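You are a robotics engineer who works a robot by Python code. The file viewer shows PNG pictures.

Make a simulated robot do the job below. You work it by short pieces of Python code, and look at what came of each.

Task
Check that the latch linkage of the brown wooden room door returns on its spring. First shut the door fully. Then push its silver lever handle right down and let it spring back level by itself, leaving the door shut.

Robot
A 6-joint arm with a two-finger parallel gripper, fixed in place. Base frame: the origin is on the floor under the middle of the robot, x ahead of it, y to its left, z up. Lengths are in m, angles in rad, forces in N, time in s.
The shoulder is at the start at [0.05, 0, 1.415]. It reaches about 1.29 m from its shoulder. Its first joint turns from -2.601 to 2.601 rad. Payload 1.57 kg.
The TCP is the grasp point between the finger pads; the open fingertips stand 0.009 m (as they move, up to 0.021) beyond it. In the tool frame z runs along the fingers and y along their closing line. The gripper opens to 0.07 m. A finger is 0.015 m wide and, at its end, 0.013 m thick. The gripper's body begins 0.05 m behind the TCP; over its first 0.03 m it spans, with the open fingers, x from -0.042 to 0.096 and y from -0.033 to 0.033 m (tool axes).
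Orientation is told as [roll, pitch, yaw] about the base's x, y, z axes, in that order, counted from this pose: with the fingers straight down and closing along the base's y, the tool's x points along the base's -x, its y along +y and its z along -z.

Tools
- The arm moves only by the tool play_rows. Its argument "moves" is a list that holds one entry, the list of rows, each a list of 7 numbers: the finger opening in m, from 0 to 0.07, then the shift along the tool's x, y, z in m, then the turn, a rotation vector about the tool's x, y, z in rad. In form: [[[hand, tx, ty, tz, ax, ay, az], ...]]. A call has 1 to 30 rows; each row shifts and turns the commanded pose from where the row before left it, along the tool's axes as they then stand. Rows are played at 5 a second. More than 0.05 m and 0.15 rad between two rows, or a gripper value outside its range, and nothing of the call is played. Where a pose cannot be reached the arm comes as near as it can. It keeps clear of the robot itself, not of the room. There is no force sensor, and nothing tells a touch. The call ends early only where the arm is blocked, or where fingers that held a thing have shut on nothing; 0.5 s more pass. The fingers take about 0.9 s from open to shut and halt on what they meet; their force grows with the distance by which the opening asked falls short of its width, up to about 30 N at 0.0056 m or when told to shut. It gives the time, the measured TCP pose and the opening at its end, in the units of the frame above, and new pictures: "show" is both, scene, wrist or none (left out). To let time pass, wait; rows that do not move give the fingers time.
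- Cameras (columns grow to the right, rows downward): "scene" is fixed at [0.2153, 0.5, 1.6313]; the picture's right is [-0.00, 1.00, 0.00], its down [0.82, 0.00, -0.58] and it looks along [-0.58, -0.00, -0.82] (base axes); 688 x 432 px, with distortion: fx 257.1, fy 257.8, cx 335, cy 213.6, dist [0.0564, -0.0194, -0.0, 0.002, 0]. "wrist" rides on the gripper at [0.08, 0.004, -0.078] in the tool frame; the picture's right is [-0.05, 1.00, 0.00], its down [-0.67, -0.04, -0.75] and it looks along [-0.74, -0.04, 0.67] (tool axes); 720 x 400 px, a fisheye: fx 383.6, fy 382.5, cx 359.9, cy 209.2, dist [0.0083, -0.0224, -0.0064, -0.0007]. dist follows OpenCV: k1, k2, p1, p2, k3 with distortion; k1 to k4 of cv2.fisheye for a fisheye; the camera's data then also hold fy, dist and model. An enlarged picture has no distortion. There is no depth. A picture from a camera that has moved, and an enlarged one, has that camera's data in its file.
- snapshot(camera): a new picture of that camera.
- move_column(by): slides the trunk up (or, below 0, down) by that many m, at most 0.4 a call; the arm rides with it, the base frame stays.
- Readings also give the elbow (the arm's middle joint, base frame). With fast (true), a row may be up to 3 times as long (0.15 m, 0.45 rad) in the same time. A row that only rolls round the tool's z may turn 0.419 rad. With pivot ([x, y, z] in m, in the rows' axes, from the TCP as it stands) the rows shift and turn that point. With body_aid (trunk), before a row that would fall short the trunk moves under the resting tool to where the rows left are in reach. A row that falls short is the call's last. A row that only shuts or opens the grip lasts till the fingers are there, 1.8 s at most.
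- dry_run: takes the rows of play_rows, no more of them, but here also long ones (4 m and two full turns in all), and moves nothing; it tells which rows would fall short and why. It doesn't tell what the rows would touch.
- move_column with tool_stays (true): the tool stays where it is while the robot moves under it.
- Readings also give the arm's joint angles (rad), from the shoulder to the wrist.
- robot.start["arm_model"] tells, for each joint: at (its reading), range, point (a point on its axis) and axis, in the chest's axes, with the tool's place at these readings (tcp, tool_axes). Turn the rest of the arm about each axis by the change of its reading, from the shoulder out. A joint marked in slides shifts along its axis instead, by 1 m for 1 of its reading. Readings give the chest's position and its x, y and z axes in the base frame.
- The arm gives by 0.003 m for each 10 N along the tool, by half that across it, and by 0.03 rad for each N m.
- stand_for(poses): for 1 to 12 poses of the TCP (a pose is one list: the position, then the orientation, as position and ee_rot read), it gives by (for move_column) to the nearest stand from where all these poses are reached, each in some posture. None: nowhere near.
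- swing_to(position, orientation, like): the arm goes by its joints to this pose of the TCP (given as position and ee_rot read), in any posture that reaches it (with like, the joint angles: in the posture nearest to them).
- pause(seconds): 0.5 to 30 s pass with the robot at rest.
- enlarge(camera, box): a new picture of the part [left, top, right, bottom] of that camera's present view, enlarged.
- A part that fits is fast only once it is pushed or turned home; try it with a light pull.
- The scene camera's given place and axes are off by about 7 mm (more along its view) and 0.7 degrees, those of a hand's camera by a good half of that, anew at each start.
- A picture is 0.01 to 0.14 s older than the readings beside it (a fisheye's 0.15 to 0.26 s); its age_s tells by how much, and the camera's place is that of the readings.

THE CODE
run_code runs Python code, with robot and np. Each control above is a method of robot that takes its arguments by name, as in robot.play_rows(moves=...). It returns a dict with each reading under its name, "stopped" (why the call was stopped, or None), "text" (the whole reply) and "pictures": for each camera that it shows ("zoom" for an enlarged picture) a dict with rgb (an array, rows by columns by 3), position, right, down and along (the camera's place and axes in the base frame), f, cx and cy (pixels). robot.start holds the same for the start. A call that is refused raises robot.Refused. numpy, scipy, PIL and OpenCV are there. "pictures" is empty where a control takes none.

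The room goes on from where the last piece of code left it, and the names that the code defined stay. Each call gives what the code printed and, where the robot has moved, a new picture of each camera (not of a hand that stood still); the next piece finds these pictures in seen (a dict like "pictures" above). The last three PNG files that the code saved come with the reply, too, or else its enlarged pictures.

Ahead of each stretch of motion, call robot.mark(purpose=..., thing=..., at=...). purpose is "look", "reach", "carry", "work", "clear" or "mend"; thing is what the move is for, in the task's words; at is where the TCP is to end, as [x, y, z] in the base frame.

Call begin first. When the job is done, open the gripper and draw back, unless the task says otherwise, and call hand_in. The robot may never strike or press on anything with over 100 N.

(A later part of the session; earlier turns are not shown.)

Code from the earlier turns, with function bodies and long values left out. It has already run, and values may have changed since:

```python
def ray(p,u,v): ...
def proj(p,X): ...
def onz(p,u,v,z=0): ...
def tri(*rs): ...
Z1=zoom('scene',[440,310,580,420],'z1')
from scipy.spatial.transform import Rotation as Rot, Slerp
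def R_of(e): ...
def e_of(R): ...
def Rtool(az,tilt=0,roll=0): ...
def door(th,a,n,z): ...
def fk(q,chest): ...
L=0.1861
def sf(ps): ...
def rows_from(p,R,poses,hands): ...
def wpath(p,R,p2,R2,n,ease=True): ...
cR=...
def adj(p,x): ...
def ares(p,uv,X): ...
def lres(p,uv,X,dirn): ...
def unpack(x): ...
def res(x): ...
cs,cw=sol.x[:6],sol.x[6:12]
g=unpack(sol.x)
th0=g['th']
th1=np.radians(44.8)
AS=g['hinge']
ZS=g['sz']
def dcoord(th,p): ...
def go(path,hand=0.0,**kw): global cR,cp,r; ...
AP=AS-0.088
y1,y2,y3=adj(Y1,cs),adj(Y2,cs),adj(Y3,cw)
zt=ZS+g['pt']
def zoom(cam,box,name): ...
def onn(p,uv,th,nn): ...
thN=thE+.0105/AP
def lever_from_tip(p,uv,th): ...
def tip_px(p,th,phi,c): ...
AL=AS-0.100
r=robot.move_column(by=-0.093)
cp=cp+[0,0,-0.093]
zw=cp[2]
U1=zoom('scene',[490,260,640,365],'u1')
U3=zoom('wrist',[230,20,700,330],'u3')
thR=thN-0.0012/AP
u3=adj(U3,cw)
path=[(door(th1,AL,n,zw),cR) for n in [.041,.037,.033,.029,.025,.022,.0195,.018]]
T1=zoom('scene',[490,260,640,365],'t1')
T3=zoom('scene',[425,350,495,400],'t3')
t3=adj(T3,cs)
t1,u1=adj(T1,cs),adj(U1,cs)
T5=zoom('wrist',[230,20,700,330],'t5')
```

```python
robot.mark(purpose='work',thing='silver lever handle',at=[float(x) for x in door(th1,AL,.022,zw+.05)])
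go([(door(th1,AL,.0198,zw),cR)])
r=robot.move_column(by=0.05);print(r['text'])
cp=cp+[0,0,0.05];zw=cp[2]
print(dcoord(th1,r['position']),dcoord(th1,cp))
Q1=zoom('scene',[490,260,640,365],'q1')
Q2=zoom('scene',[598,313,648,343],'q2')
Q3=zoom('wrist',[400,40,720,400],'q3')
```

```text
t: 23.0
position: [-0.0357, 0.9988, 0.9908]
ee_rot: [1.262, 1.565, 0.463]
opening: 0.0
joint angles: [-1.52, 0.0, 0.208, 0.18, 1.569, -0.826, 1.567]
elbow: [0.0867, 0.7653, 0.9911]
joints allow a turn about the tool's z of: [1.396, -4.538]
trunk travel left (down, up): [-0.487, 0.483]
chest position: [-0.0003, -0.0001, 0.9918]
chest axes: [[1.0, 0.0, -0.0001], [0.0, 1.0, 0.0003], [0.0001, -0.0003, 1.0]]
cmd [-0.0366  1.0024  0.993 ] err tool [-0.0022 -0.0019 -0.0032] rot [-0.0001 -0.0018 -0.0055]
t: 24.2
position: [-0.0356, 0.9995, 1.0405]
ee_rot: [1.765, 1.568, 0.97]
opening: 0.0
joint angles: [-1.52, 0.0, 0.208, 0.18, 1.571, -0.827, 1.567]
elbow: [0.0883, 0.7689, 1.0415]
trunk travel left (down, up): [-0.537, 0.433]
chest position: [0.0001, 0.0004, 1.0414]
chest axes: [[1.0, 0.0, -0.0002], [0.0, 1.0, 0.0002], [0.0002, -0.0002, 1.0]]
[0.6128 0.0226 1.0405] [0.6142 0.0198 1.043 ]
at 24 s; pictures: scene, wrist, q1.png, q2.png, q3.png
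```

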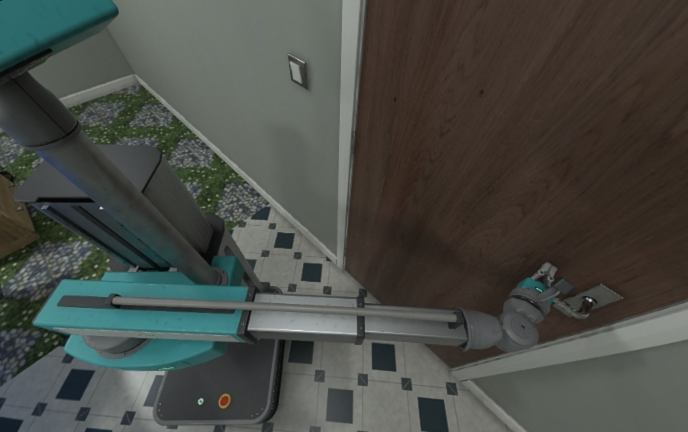

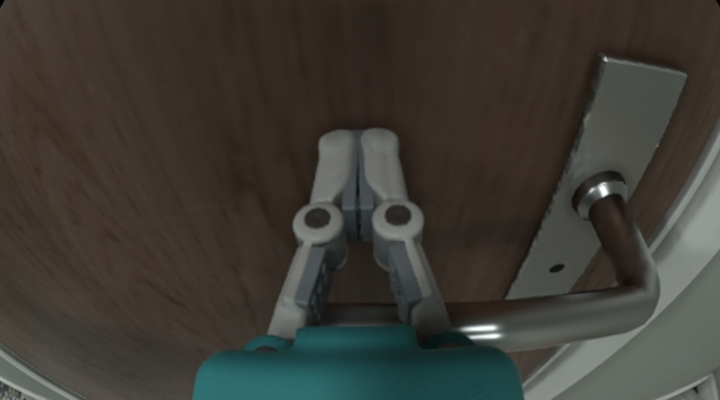

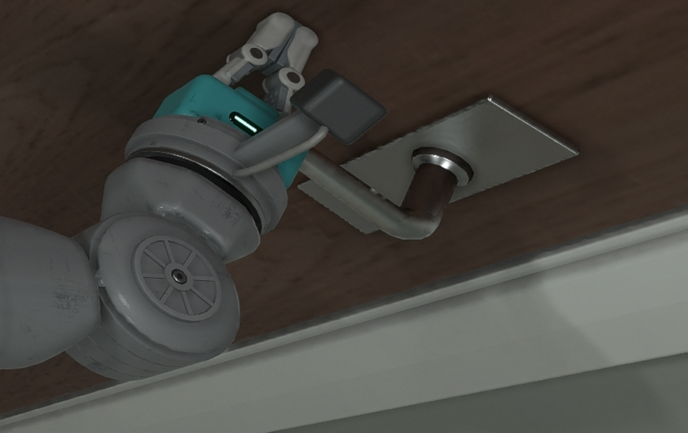

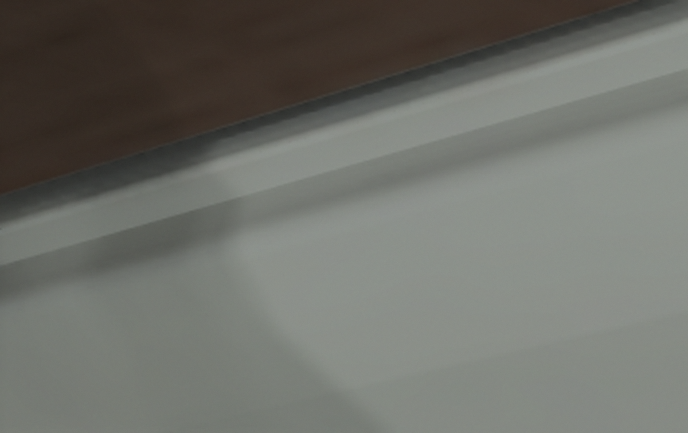

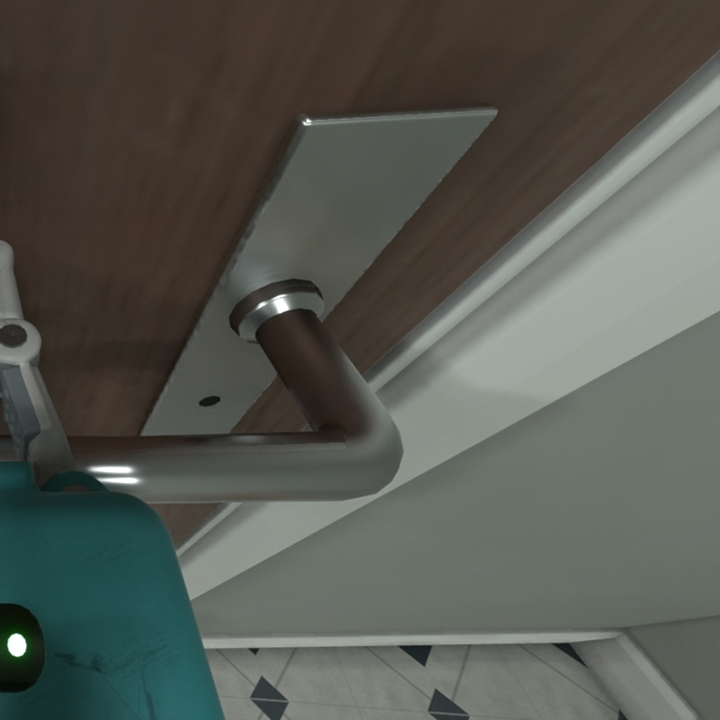

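```python
AZ=th1-0.01+np.pi/2;TI=np.radians(9);A2=0.624;N2=0.0255
def hp(a,n,ti): return (door(th1,a,n,zw+L*np.sin(ti)),Rtool(AZ,ti))
LEV0=zoom('scene',[535,280,615,330],'lev0')
robot.mark(purpose='reach',thing='silver lever handle',at=[float(x) for x in hp(A2,N2,TI)[0]])
go([hp(AL+.002,.0235,TI*.2),hp(AL+.007,N2,TI*.65),hp(A2,N2,TI)])
off0=np.array(r['position'])-cp;print(dcoord(th1,r['position']))
def col(by):
    global r,cp,zw
    r=robot.move_column(by=by);print(r['text']);cp=cp+[0,0,by];zw+=by
    print(dcoord(th1,r['position']),dcoord(th1,cp),'lag',np.array(r['position'])-cp-off0,Rot.from_matrix(cR.T@R_of(r['ee_rot'])).as_rotvec())
robot.mark(purpose='work',thing='silver lever handle',at=[float(x) for x in cp+[0,0,-.076]])
col(-0.076)
LEV1=zoom('scene',[535,280,615,330],'lev1')
WL1=zoom('wrist',[230,20,700,330],'wl1')
```

```text
t: 25.3
position: [-0.0267, 1.0053, 1.0711]
ee_rot: [-3.139, 1.418, 2.342]
opening: 0.0
joint angles: [-1.511, 0.0, 0.211, 0.183, 1.777, -0.84, 1.433]
elbow: [0.0944, 0.7701, 1.0429]
joints allow a turn about the tool's z of: [1.571, -4.363]
trunk travel left (down, up): [-0.537, 0.433]
chest position: [0.0006, -0.0004, 1.0418]
chest axes: [[1.0, 0.0, 0.0001], [0.0, 1.0, 0.0001], [-0.0001, -0.0001, 1.0]]
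cmd [-0.0256  1.0053  1.0721] err tool [-0.0011 -0.0008  0.0006] rot [-0.0033 -0.0043 -0.0001]
[0.6232 0.0247 1.0711]
t: 26.7
position: [-0.0265, 1.0035, 0.9947]
ee_rot: [3.138, 1.416, 2.337]
opening: 0.0
joint angles: [-1.511, 0.0, 0.209, 0.183, 1.78, -0.84, 1.431]
elbow: [0.0949, 0.7747, 0.9659]
trunk travel left (down, up): [-0.461, 0.509]
chest position: [-0.0012, -0.0007, 0.966]
chest axes: [[1.0, 0.0, 0.0002], [0.0, 1.0, 0.0003], [-0.0002, -0.0003, 1.0]]
[0.6221 0.0262 0.9947] [0.624  0.0255 0.9961] lag [ 0.0002 -0.0018 -0.0004] [-0.002  -0.0023 -0.0009]
at 27 s; pictures: scene, wrist, lev0.png, lev1.png, wl1.png
```

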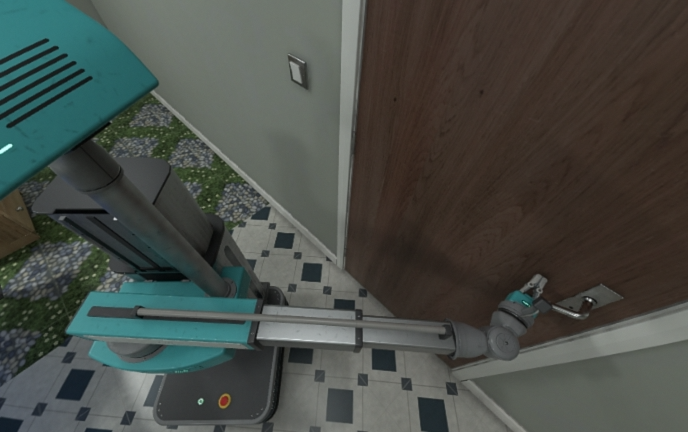

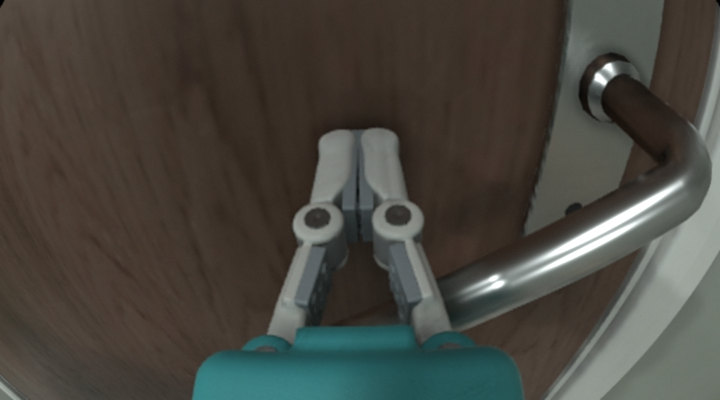

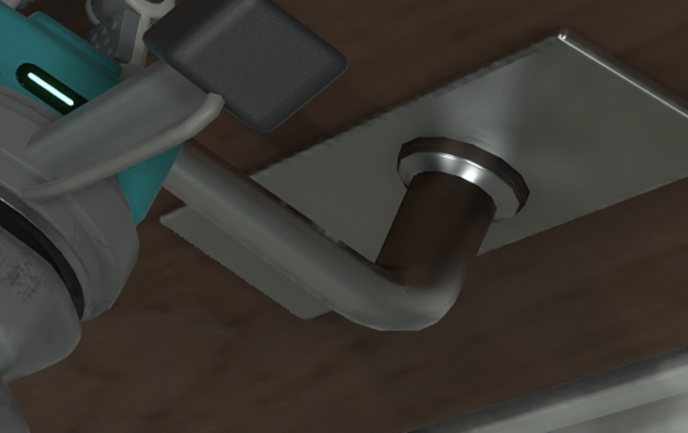

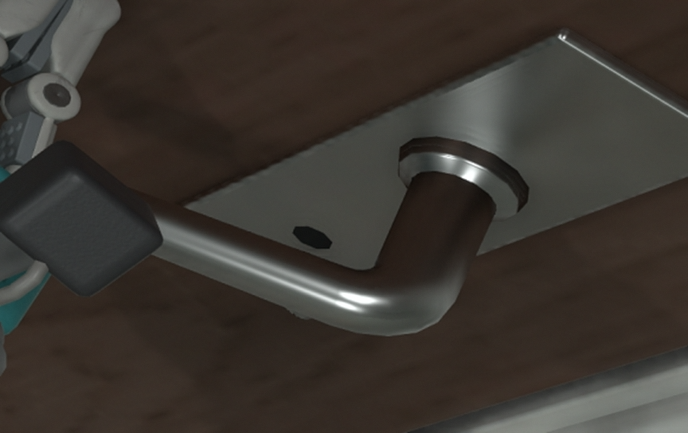

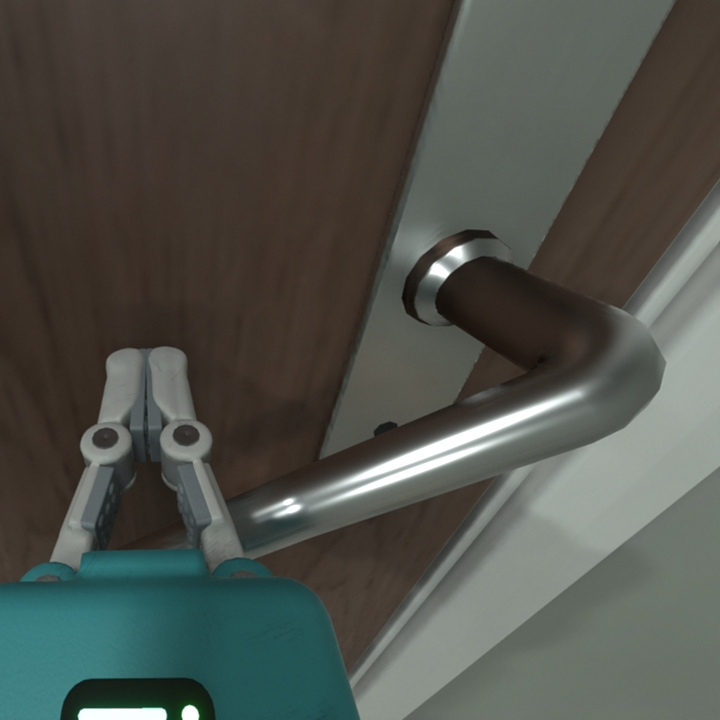

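```python
def ang(p,c,a,b,th=None):
    th=th1 if th is None else th
    p=adj(p,c);n=np.cross(ray(p,*a)[1],ray(p,*b)[1]);av=np.array([np.cos(th),np.sin(th),0])
    d=np.cross(n,[np.sin(th),-np.cos(th),0]);return round(float(np.degrees(np.arctan(d[2]/(d@av)))),1)
print('level',ang(Q3,cw,(80,436),(310,432)),ang(Q3,cw,(160,501),(340,499)))
print('shutting',ang(T5,cw,(230,503),(560,414)),ang(T5,cw,(260,564),(600,501)))
print('now',ang(WL1,cw,(228,499),(500,384)),ang(WL1,cw,(256,557),(560,453)))
robot.mark(purpose='work',thing='silver lever handle',at=[float(x) for x in cp+[0,0,-.008]])
col(-0.008)
LEV2=zoom('scene',[535,280,615,330],'lev2')
WL2=zoom('wrist',[230,20,700,330],'wl2')
```

```text
level -1.7 -2.4
shutting 25.7 23.0
now 31.9 31.1
t: 27.3
position: [-0.0265, 1.0039, 0.9861]
ee_rot: [3.135, 1.417, 2.334]
opening: 0.0
joint angles: [-1.511, 0.0, 0.209, 0.183, 1.777, -0.84, 1.431]
elbow: [0.0961, 0.7701, 0.9575]
trunk travel left (down, up): [-0.453, 0.517]
chest position: [-0.0003, -0.0009, 0.9589]
chest axes: [[1.0, 0.0, 0.0001], [0.0, 1.0, 0.0003], [-0.0001, -0.0003, 1.0]]
[0.6224 0.0259 0.9861] [0.624  0.0255 0.9881] lag [ 0.0002 -0.0014 -0.001 ] [-0.002  -0.0033 -0.0013]
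at 27 s; pictures: scene, wrist, lev2.png, wl2.png
```

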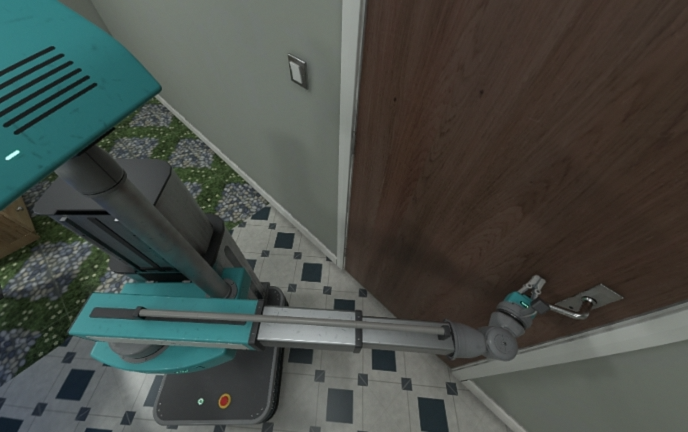

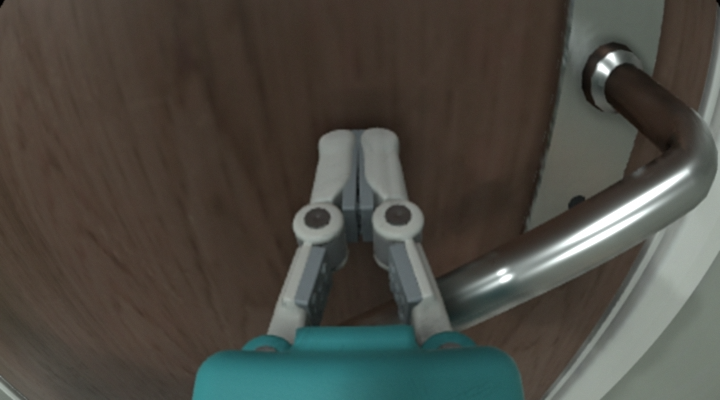

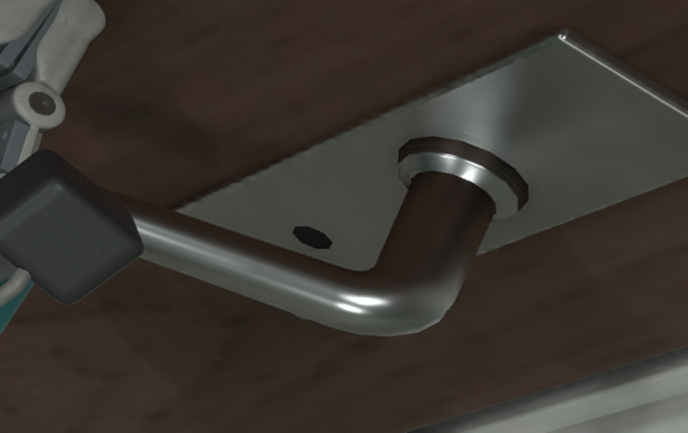

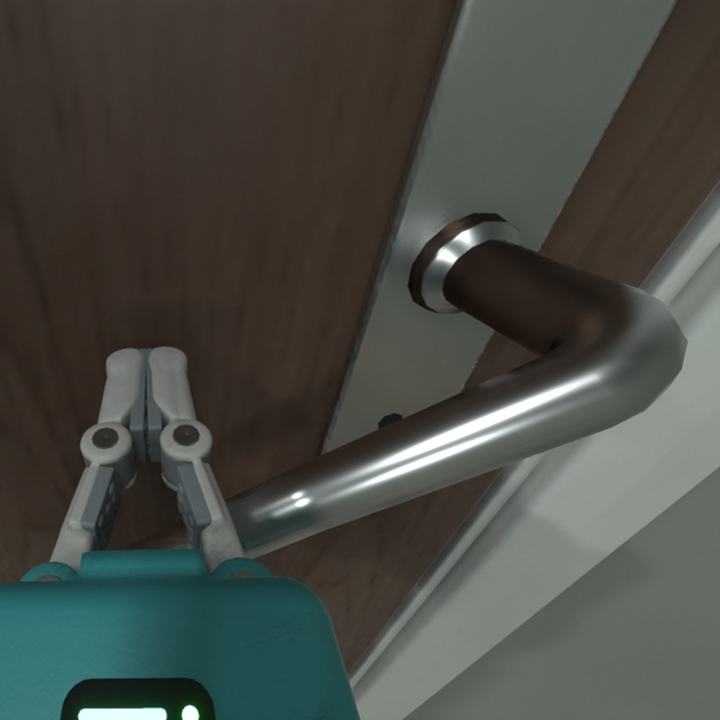

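```python
print('now',ang(WL2,cw,(227,499),(520,368)),ang(WL2,cw,(256,556),(590,435)))
robot.mark(purpose='work',thing='silver lever handle',at=[float(x) for x in cp+[0,0,-.008]])
col(-0.008)
LEV3=zoom('scene',[535,280,615,330],'lev3')
WL3=zoom('wrist',[230,20,700,330],'wl3')
```

```text
now 33.4 32.6
t: 28.0
position: [-0.0269, 1.0032, 0.9779]
ee_rot: [3.133, 1.417, 2.332]
opening: 0.0
joint angles: [-1.511, 0.0, 0.209, 0.183, 1.778, -0.84, 1.429]
elbow: [0.0957, 0.7711, 0.9503]
trunk travel left (down, up): [-0.445, 0.525]
chest position: [-0.0002, 0.0006, 0.9488]
chest axes: [[1.0, 0.0, 0.0002], [0.0, 1.0, 0.0004], [-0.0002, -0.0004, 1.0]]
[0.6216 0.0261 0.9779] [0.624  0.0255 0.9801] lag [-0.0002 -0.0021 -0.0012] [-0.002  -0.0033 -0.0016]
at 28 s; pictures: scene, wrist, lev3.png, wl3.png
```

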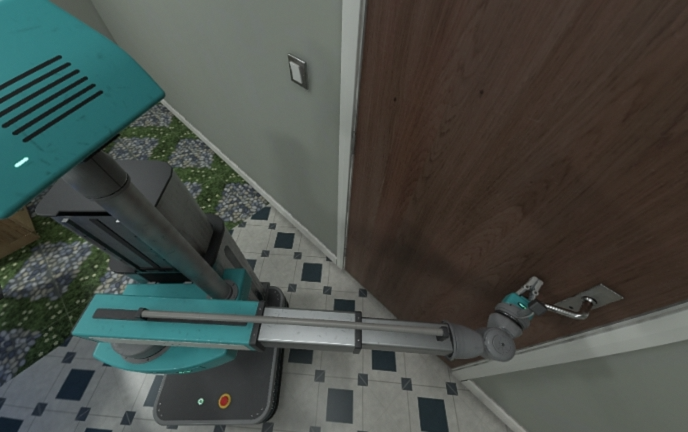

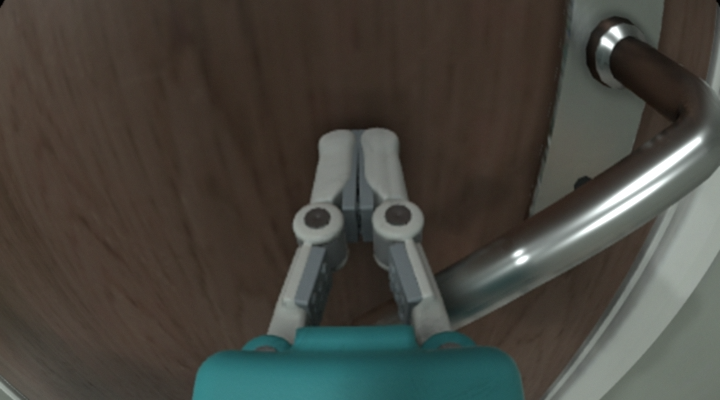

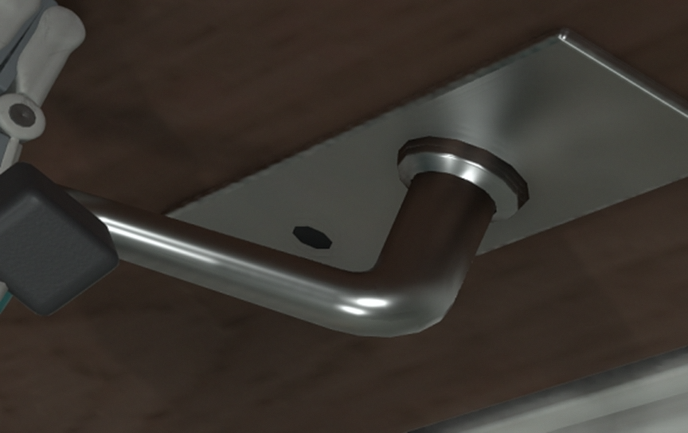

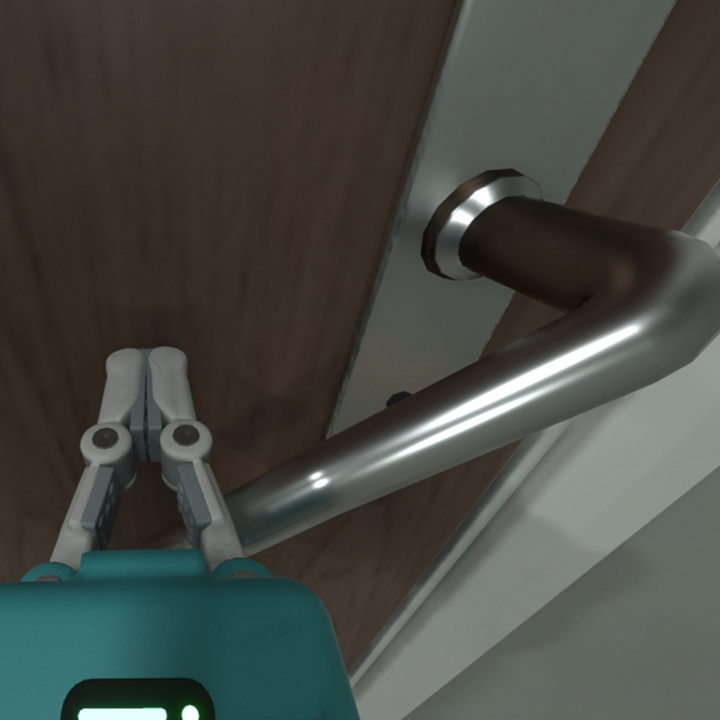

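```python
print('wrist',ang(WL3,cw,(226,495),(540,329)),ang(WL3,cw,(255,554),(620,398)))
print('scene',ang(LEV0,cs,(165,185),(345,317)),ang(LEV1,cs,(152,254),(350,331)),ang(LEV2,cs,(140,258),(350,332)),ang(LEV3,cs,(118,260),(350,333)))
WL3b=zoom('wrist',[290,230,490,350],'wl3b')
SL3=zoom('scene',[500,265,580,325],'sl3')
def toolpt(p,uv,x):
    pp=np.array(r['position']);RR=R_of(r['ee_rot']);o,d=ray(adj(p,cw),*uv);ot=RR.T@(o-pp);dt=RR.T@d;return ot+dt*(x-ot[0])/dt[0]
for uv in [(214,475),(228,505),(243,550)]: print(toolpt(WL3,uv,.005))
def rad(tp):
    q=dcoord(th1,np.array(r['position'])+R_of(r['ee_rot'])@tp);return q,np.hypot(AS-q[0],ZS-q[2]),np.degrees(np.arctan2(ZS-q[2],AS-q[0]))
print(rad([-.005,.017,-.034]))
```

```text
wrist 38.5 37.9
scene -3.8 30.0 34.3 38.7
[ 0.005   0.0159 -0.0288]
[ 0.005   0.018  -0.0367]
[ 0.005   0.0195 -0.0469]
(array([0.6382, 0.0591, 0.9678]), np.float64(0.09032137016025807), np.float64(32.78200359803072))
at 28 s; pictures: wl3b.png, sl3.png
```

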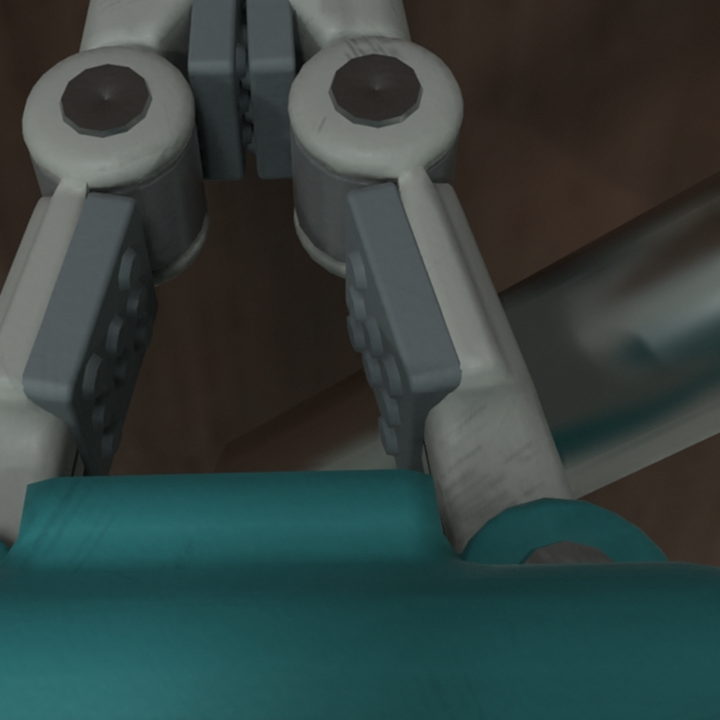

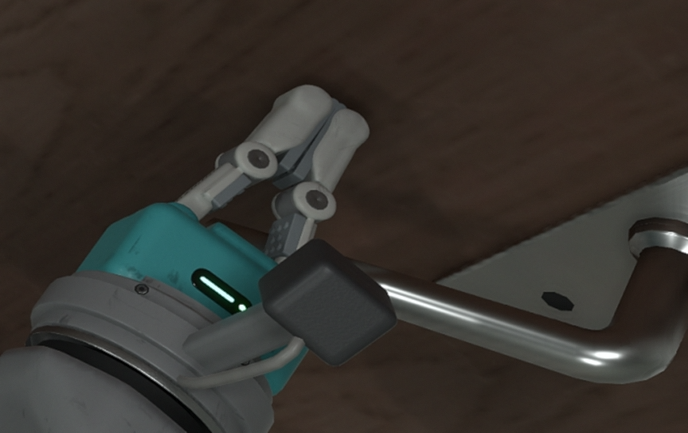

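```python
robot.mark(purpose='work',thing='silver lever handle',at=[float(x) for x in cp+[0,0,-.008]])
col(-0.008)
LEV4=zoom('scene',[535,280,615,330],'lev4')
WL4=zoom('wrist',[230,20,700,330],'wl4')
print(rad([-.005,.017,-.034]))
```

```text
t: 28.7
position: [-0.0288, 0.9984, 0.9719]
ee_rot: [3.109, 1.423, 2.305]
opening: 0.0
joint angles: [-1.515, 0.0, 0.208, 0.182, 1.768, -0.834, 1.435]
elbow: [0.0935, 0.7669, 0.9399]
trunk travel left (down, up): [-0.437, 0.533]
chest position: [-0.0002, -0.0021, 0.9422]
chest axes: [[1.0, 0.0, 0.0005], [0.0, 1.0, 0.0026], [-0.0005, -0.0026, 1.0]]
[0.6169 0.0282 0.9719] [0.624  0.0255 0.9721] lag [-0.0021 -0.0069  0.0008] [-0.0047 -0.0094 -0.0056]
(array([0.6334, 0.0613, 0.962 ]), np.float64(0.0974948165329116), np.float64(34.08987823653977))
at 29 s; pictures: scene, wrist, lev4.png, wl4.png
```

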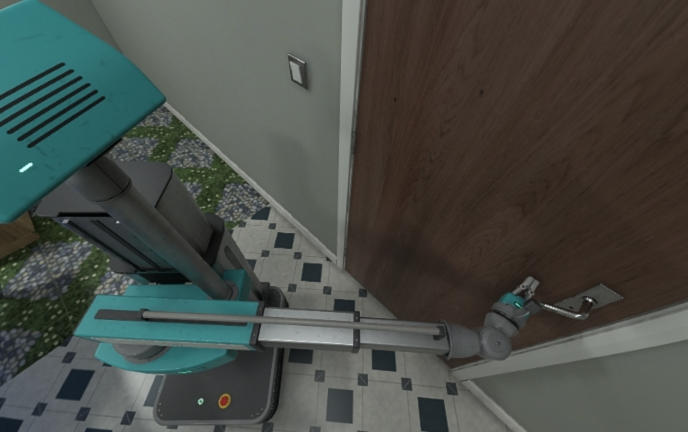

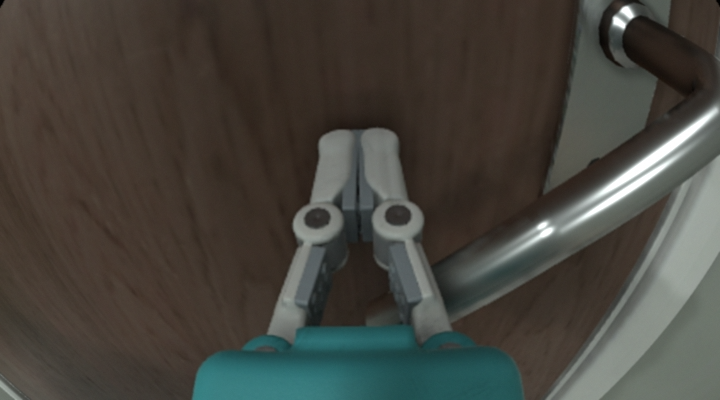

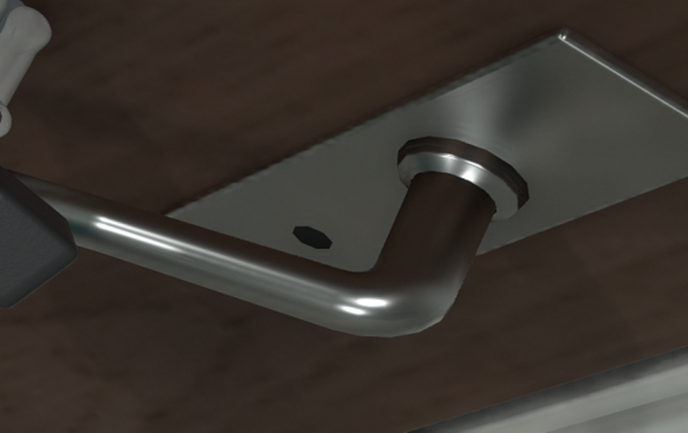

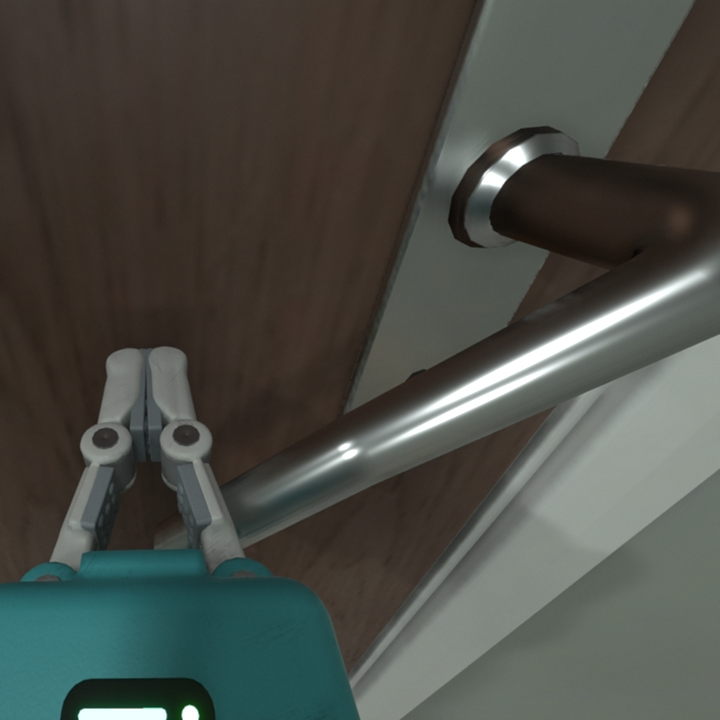

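```python
path=[]
for da,dz,n in [(-.0073,-.0085,.0252),(-.0134,-.0121,.0248),(-.0227,-.0197,.0243),(-.037,-.0300,.0238),(-.048,-.0318,.0245),(-.052,-.0318,.026)]:
    path.append(hp(A2+da,n,np.arcsin((dz+.0318)/.152)))
robot.mark(purpose='clear',thing='silver lever handle',at=[float(x) for x in path[-1][0]])
go(path);print(dcoord(th1,r['position']))
LEV5=zoom('scene',[535,280,615,330],'lev5')
G1=zoom('scene',[598,313,648,343],'g1')
G2=zoom('scene',[470,250,640,365],'g2')
```

```text
t: 30.4
position: [-0.0635, 0.9686, 0.942]
ee_rot: [0.486, 1.567, -0.308]
opening: 0.0
joint angles: [-1.55, 0.0, 0.19, 0.164, 1.567, -0.798, 1.571]
elbow: [0.0635, 0.736, 0.9441]
joints allow a turn about the tool's z of: [1.396, -4.538]
trunk travel left (down, up): [-0.437, 0.533]
chest position: [0.0014, 0.0003, 0.9425]
chest axes: [[1.0, 0.0, 0.0001], [0.0, 1.0, -0.0002], [-0.0001, 0.0002, 1.0]]
cmd [-0.0622  0.9683  0.943 ] err tool [-0.001  -0.0007  0.0011] rot [ 0.0049 -0.0034 -0.0018]
[0.5713 0.0249 0.942 ]
at 30 s; pictures: scene, wrist, lev5.png, g1.png, g2.png
```

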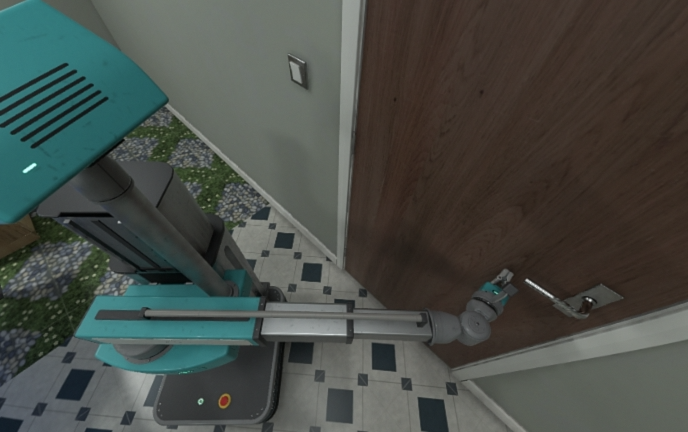

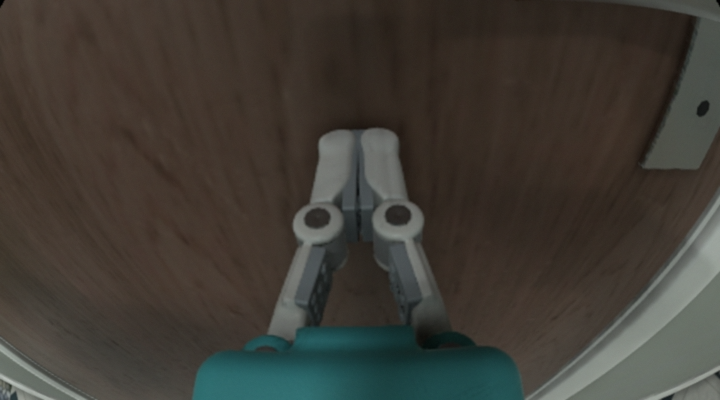

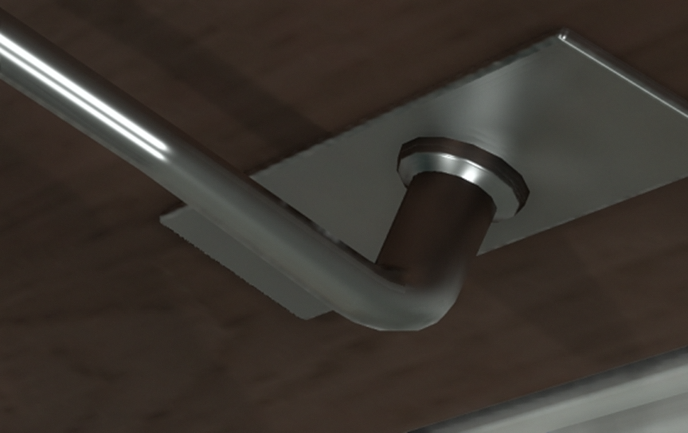

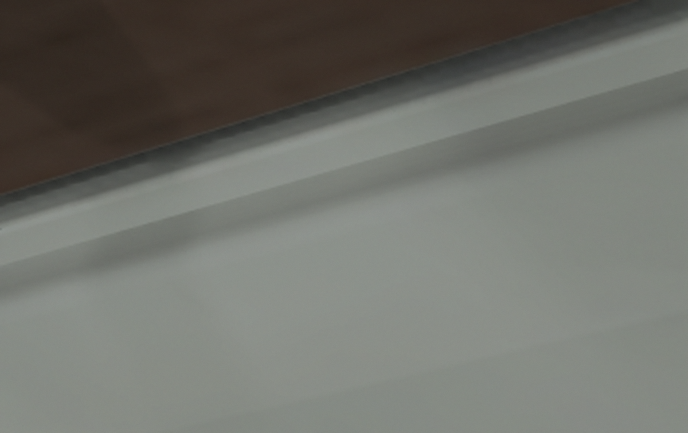

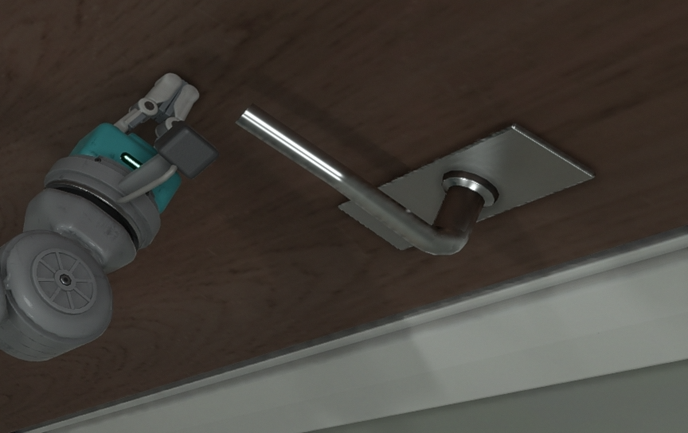

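```python
ns=.026+np.cumsum([.012,.025,.035,.038,.035,.025,.012])
path=[hp(A2-.052,n,0) for n in ns]
robot.mark(purpose='clear',thing='brown wooden room door',at=[float(x) for x in path[-1][0]])
go(path,hand=[0,0,.02,.04,.055,.07,.07]);print(dcoord(th1,r['position']))
G3=zoom('scene',[598,313,648,343],'g3')
G4=zoom('scene',[470,250,640,365],'g4')
print('lever tip',lever_from_tip(G4,(241,116),th1),'at start',lever_from_tip(Z1,(164,72),th0))
```

```text
t: 32.1
position: [0.0621, 0.8378, 0.9413]
ee_rot: [0.307, 1.566, -0.487]
opening: 0.07
joint angles: [-1.37, 0.0, 0.133, 0.106, 1.566, -0.976, 1.573]
elbow: [0.1744, 0.6059, 0.9439]
joints allow a turn about the tool's z of: [1.396, -4.538]
trunk travel left (down, up): [-0.437, 0.533]
chest position: [0.0015, 0.0003, 0.9424]
chest axes: [[1.0, 0.0, 0.0], [0.0, 1.0, -0.0001], [0.0, 0.0001, 1.0]]
cmd [0.0661 0.8392 0.943 ] err tool [-0.0017 -0.0038  0.0018] rot [ 0.0049 -0.0046 -0.0015]
[0.5682 0.2062 0.9413]
lever tip (array([0.5952, 0.0554, 1.0167]), np.float64(-0.011298122687433512), np.float64(0.1190123289628542)) at start (array([0.5985, 0.0554, 1.0196]), np.float64(-1.4365842541261165), np.float64(0.11566906405826666))
at 32 s; pictures: scene, wrist, g3.png, g4.png
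```

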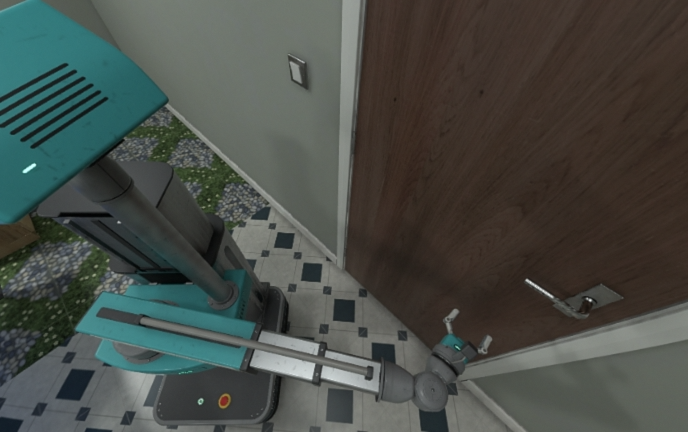

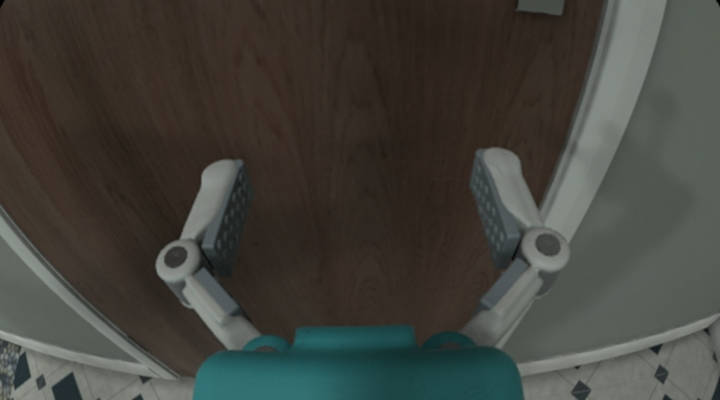

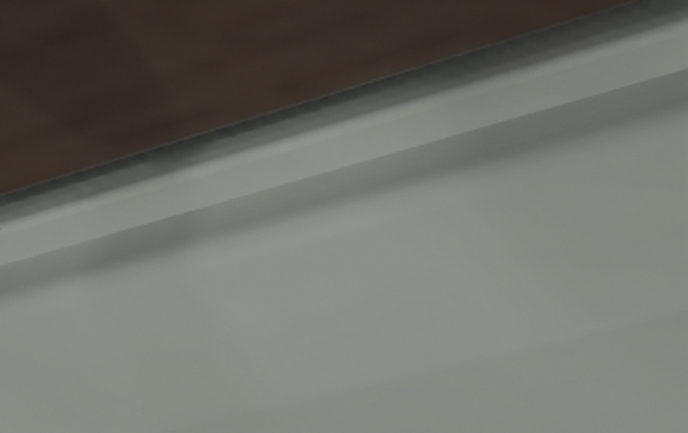

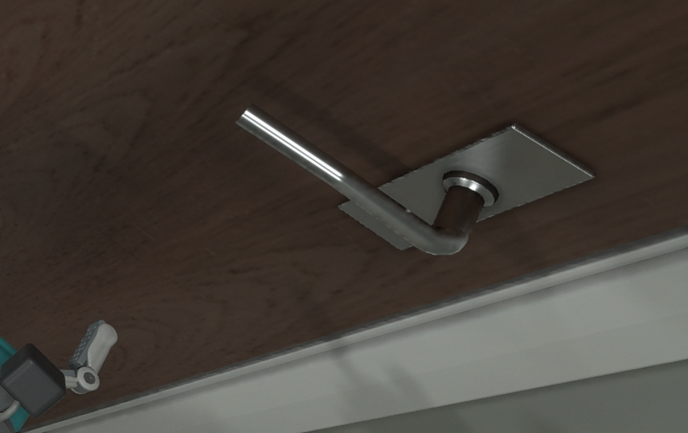

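Request:
hand_in()

```text
Handed in.
```

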